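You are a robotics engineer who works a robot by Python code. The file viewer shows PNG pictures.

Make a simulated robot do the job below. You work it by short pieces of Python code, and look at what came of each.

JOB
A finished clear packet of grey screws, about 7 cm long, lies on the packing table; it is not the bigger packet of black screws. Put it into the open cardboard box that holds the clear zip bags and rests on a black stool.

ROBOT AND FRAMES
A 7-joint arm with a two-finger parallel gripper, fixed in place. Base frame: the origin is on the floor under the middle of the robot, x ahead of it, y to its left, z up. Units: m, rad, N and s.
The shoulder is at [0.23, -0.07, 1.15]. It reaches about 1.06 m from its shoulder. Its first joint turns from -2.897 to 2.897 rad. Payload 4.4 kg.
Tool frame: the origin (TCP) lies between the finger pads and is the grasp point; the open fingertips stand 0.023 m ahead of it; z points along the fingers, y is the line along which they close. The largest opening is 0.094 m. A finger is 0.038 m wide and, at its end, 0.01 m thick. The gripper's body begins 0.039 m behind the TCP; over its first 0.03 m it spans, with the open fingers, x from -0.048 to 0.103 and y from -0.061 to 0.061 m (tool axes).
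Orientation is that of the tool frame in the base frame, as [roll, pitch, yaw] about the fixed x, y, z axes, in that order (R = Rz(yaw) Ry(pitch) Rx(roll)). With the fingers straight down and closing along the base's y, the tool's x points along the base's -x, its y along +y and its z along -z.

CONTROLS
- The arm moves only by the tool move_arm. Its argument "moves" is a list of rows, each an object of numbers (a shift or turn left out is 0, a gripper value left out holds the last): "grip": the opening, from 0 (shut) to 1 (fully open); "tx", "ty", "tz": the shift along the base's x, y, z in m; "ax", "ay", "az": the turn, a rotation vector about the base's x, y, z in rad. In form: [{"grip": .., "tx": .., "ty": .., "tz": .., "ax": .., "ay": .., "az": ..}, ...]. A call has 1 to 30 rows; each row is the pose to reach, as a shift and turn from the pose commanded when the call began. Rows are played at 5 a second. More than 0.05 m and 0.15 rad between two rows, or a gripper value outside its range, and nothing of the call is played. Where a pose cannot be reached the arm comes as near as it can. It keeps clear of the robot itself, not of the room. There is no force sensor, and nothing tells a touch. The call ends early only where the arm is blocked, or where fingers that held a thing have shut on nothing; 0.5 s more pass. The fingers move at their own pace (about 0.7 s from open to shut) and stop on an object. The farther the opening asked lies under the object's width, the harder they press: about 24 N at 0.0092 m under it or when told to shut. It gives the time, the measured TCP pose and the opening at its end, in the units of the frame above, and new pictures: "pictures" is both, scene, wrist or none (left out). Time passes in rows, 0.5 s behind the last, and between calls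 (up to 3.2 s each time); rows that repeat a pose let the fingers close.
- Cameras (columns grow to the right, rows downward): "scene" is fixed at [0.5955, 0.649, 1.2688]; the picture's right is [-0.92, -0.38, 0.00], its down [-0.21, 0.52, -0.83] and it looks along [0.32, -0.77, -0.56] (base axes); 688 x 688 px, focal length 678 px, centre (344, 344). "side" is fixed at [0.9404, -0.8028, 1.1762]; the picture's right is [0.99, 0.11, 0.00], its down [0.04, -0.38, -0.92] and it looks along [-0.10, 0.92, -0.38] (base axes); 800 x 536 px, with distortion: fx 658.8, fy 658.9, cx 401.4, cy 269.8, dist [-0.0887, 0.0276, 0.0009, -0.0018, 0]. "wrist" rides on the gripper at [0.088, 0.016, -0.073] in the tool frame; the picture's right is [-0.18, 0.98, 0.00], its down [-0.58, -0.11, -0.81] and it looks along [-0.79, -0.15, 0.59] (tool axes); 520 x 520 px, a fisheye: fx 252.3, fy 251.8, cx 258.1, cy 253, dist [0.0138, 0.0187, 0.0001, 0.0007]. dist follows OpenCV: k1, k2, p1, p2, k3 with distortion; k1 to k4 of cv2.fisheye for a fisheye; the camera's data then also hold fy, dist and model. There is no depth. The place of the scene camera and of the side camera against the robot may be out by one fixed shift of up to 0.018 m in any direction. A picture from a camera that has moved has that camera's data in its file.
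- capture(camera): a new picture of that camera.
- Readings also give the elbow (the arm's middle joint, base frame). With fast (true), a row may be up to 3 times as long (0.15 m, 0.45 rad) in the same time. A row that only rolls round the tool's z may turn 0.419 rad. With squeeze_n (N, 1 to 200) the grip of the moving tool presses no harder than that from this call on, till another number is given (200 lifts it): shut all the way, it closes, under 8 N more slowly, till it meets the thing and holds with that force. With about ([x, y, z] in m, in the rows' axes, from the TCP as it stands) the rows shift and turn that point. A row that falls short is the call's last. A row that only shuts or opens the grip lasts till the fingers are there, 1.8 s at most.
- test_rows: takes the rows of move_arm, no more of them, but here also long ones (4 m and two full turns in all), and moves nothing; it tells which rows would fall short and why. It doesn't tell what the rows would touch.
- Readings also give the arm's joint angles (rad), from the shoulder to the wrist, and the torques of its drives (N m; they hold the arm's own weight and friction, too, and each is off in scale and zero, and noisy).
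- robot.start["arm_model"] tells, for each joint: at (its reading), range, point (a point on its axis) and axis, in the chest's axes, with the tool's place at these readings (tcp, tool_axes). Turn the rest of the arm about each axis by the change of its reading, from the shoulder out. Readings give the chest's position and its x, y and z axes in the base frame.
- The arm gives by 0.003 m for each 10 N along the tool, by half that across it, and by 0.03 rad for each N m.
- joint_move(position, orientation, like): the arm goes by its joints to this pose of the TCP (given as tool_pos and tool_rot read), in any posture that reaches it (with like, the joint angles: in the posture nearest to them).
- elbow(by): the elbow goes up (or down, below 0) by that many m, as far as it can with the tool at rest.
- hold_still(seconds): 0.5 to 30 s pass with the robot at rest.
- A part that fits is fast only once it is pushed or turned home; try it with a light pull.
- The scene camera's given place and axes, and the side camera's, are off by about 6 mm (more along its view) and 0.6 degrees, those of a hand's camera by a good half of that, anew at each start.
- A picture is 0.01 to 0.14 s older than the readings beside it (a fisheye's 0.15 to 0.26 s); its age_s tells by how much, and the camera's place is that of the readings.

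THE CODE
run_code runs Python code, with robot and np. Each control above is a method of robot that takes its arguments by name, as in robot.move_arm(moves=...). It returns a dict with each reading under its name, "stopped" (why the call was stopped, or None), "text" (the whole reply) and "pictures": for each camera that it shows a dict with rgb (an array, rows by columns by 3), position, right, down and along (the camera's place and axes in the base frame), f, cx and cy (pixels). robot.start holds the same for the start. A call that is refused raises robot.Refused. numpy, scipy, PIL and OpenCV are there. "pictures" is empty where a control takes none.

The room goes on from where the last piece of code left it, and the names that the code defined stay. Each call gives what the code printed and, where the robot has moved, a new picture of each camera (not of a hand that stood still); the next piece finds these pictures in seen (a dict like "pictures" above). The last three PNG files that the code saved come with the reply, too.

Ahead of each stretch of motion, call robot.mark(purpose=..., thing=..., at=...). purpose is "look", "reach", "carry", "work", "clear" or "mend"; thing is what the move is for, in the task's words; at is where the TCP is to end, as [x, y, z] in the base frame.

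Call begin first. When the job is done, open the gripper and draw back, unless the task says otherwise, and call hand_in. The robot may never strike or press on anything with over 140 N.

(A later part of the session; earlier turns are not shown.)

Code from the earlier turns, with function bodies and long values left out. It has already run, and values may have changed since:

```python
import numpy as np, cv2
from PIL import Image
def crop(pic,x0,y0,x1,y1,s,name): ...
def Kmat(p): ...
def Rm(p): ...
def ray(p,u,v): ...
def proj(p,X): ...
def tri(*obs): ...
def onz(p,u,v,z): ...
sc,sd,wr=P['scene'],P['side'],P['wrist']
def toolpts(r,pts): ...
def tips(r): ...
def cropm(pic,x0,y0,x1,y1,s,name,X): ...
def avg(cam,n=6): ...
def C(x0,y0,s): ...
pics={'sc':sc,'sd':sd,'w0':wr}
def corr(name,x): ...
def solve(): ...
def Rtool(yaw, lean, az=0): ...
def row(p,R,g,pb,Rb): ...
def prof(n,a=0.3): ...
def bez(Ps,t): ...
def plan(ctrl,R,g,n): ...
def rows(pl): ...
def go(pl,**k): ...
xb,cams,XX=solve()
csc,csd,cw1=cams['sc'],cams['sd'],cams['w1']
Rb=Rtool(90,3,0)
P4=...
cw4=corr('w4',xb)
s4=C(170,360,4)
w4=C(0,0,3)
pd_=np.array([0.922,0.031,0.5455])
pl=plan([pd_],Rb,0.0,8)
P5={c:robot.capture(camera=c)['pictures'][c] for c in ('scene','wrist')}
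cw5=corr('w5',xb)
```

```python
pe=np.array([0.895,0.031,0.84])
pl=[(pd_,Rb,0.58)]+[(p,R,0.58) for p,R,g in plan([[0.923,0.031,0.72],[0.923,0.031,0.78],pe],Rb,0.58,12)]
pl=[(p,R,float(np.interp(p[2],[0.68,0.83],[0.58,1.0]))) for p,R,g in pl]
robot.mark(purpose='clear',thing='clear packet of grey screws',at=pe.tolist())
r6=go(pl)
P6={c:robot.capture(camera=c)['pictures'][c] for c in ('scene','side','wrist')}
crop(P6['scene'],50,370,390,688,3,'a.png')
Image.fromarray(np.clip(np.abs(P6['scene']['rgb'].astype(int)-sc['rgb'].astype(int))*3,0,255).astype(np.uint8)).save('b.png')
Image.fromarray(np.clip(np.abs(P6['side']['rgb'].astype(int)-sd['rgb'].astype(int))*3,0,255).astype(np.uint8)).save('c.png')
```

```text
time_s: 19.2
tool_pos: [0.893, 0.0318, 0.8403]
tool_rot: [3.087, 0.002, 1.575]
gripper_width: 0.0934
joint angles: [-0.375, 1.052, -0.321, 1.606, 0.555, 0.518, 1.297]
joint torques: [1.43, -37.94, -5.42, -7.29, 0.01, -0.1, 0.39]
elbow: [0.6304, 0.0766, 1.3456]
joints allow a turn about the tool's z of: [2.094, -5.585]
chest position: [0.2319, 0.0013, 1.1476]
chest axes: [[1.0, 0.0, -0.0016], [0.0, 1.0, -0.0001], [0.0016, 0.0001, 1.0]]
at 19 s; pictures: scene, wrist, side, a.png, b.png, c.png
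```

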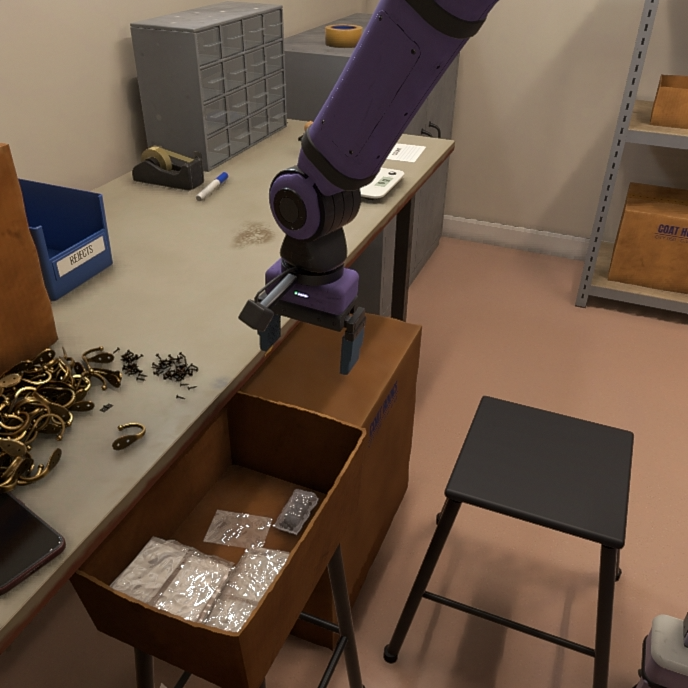

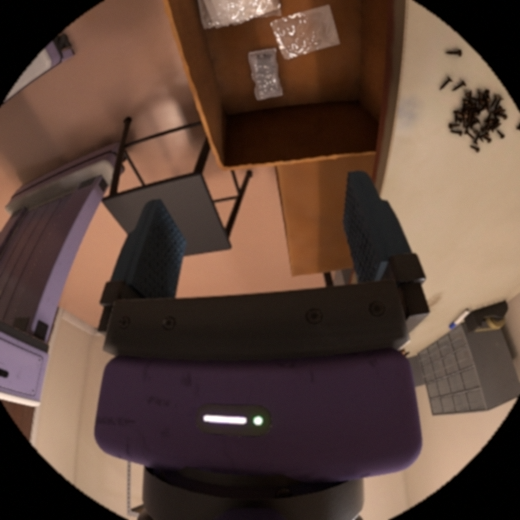

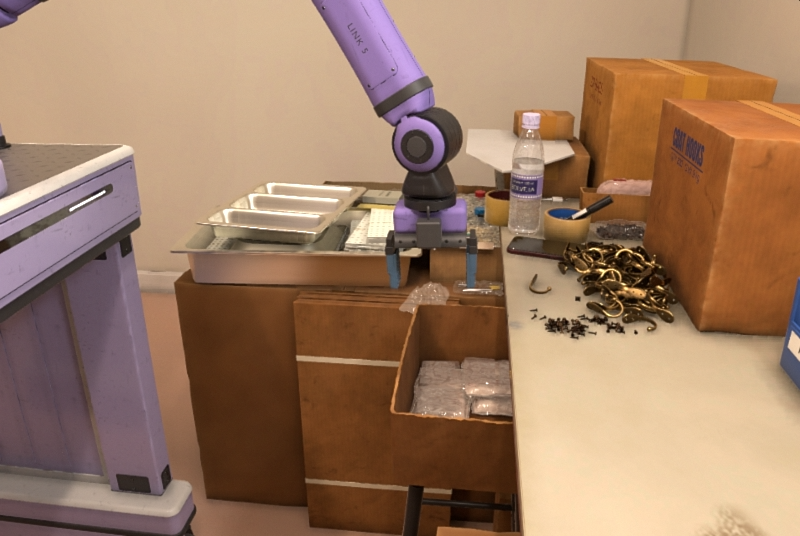

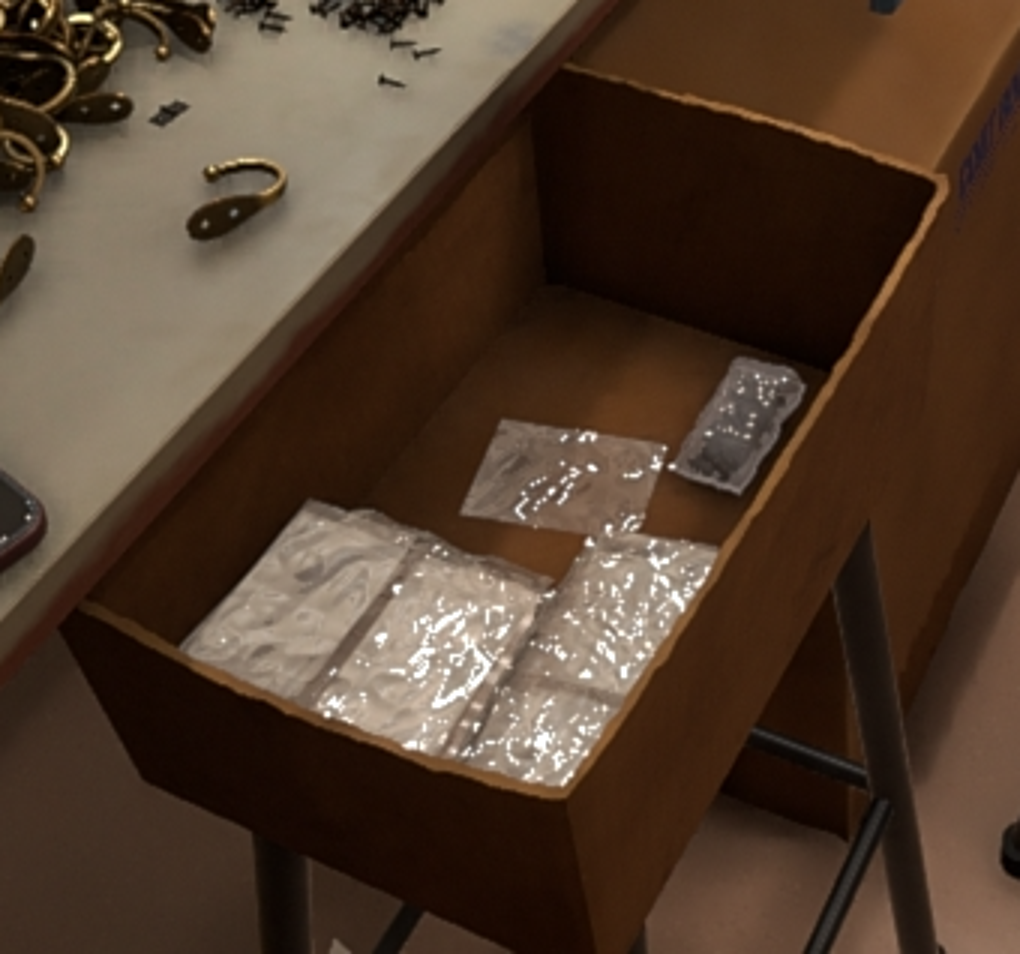

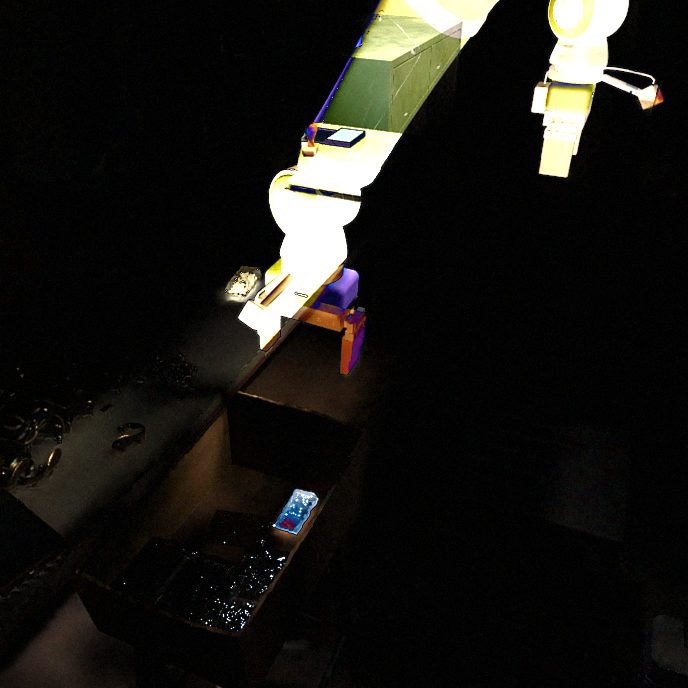

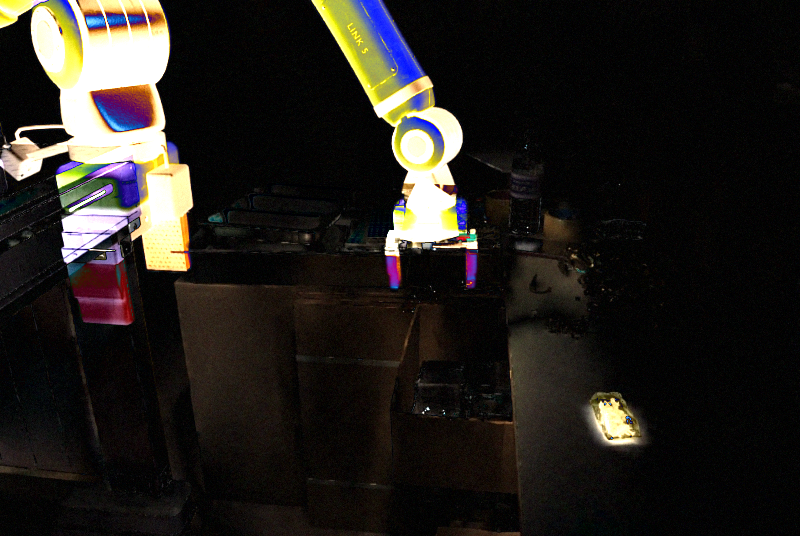

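Request:
hand_in()

```text
Handed in.
```

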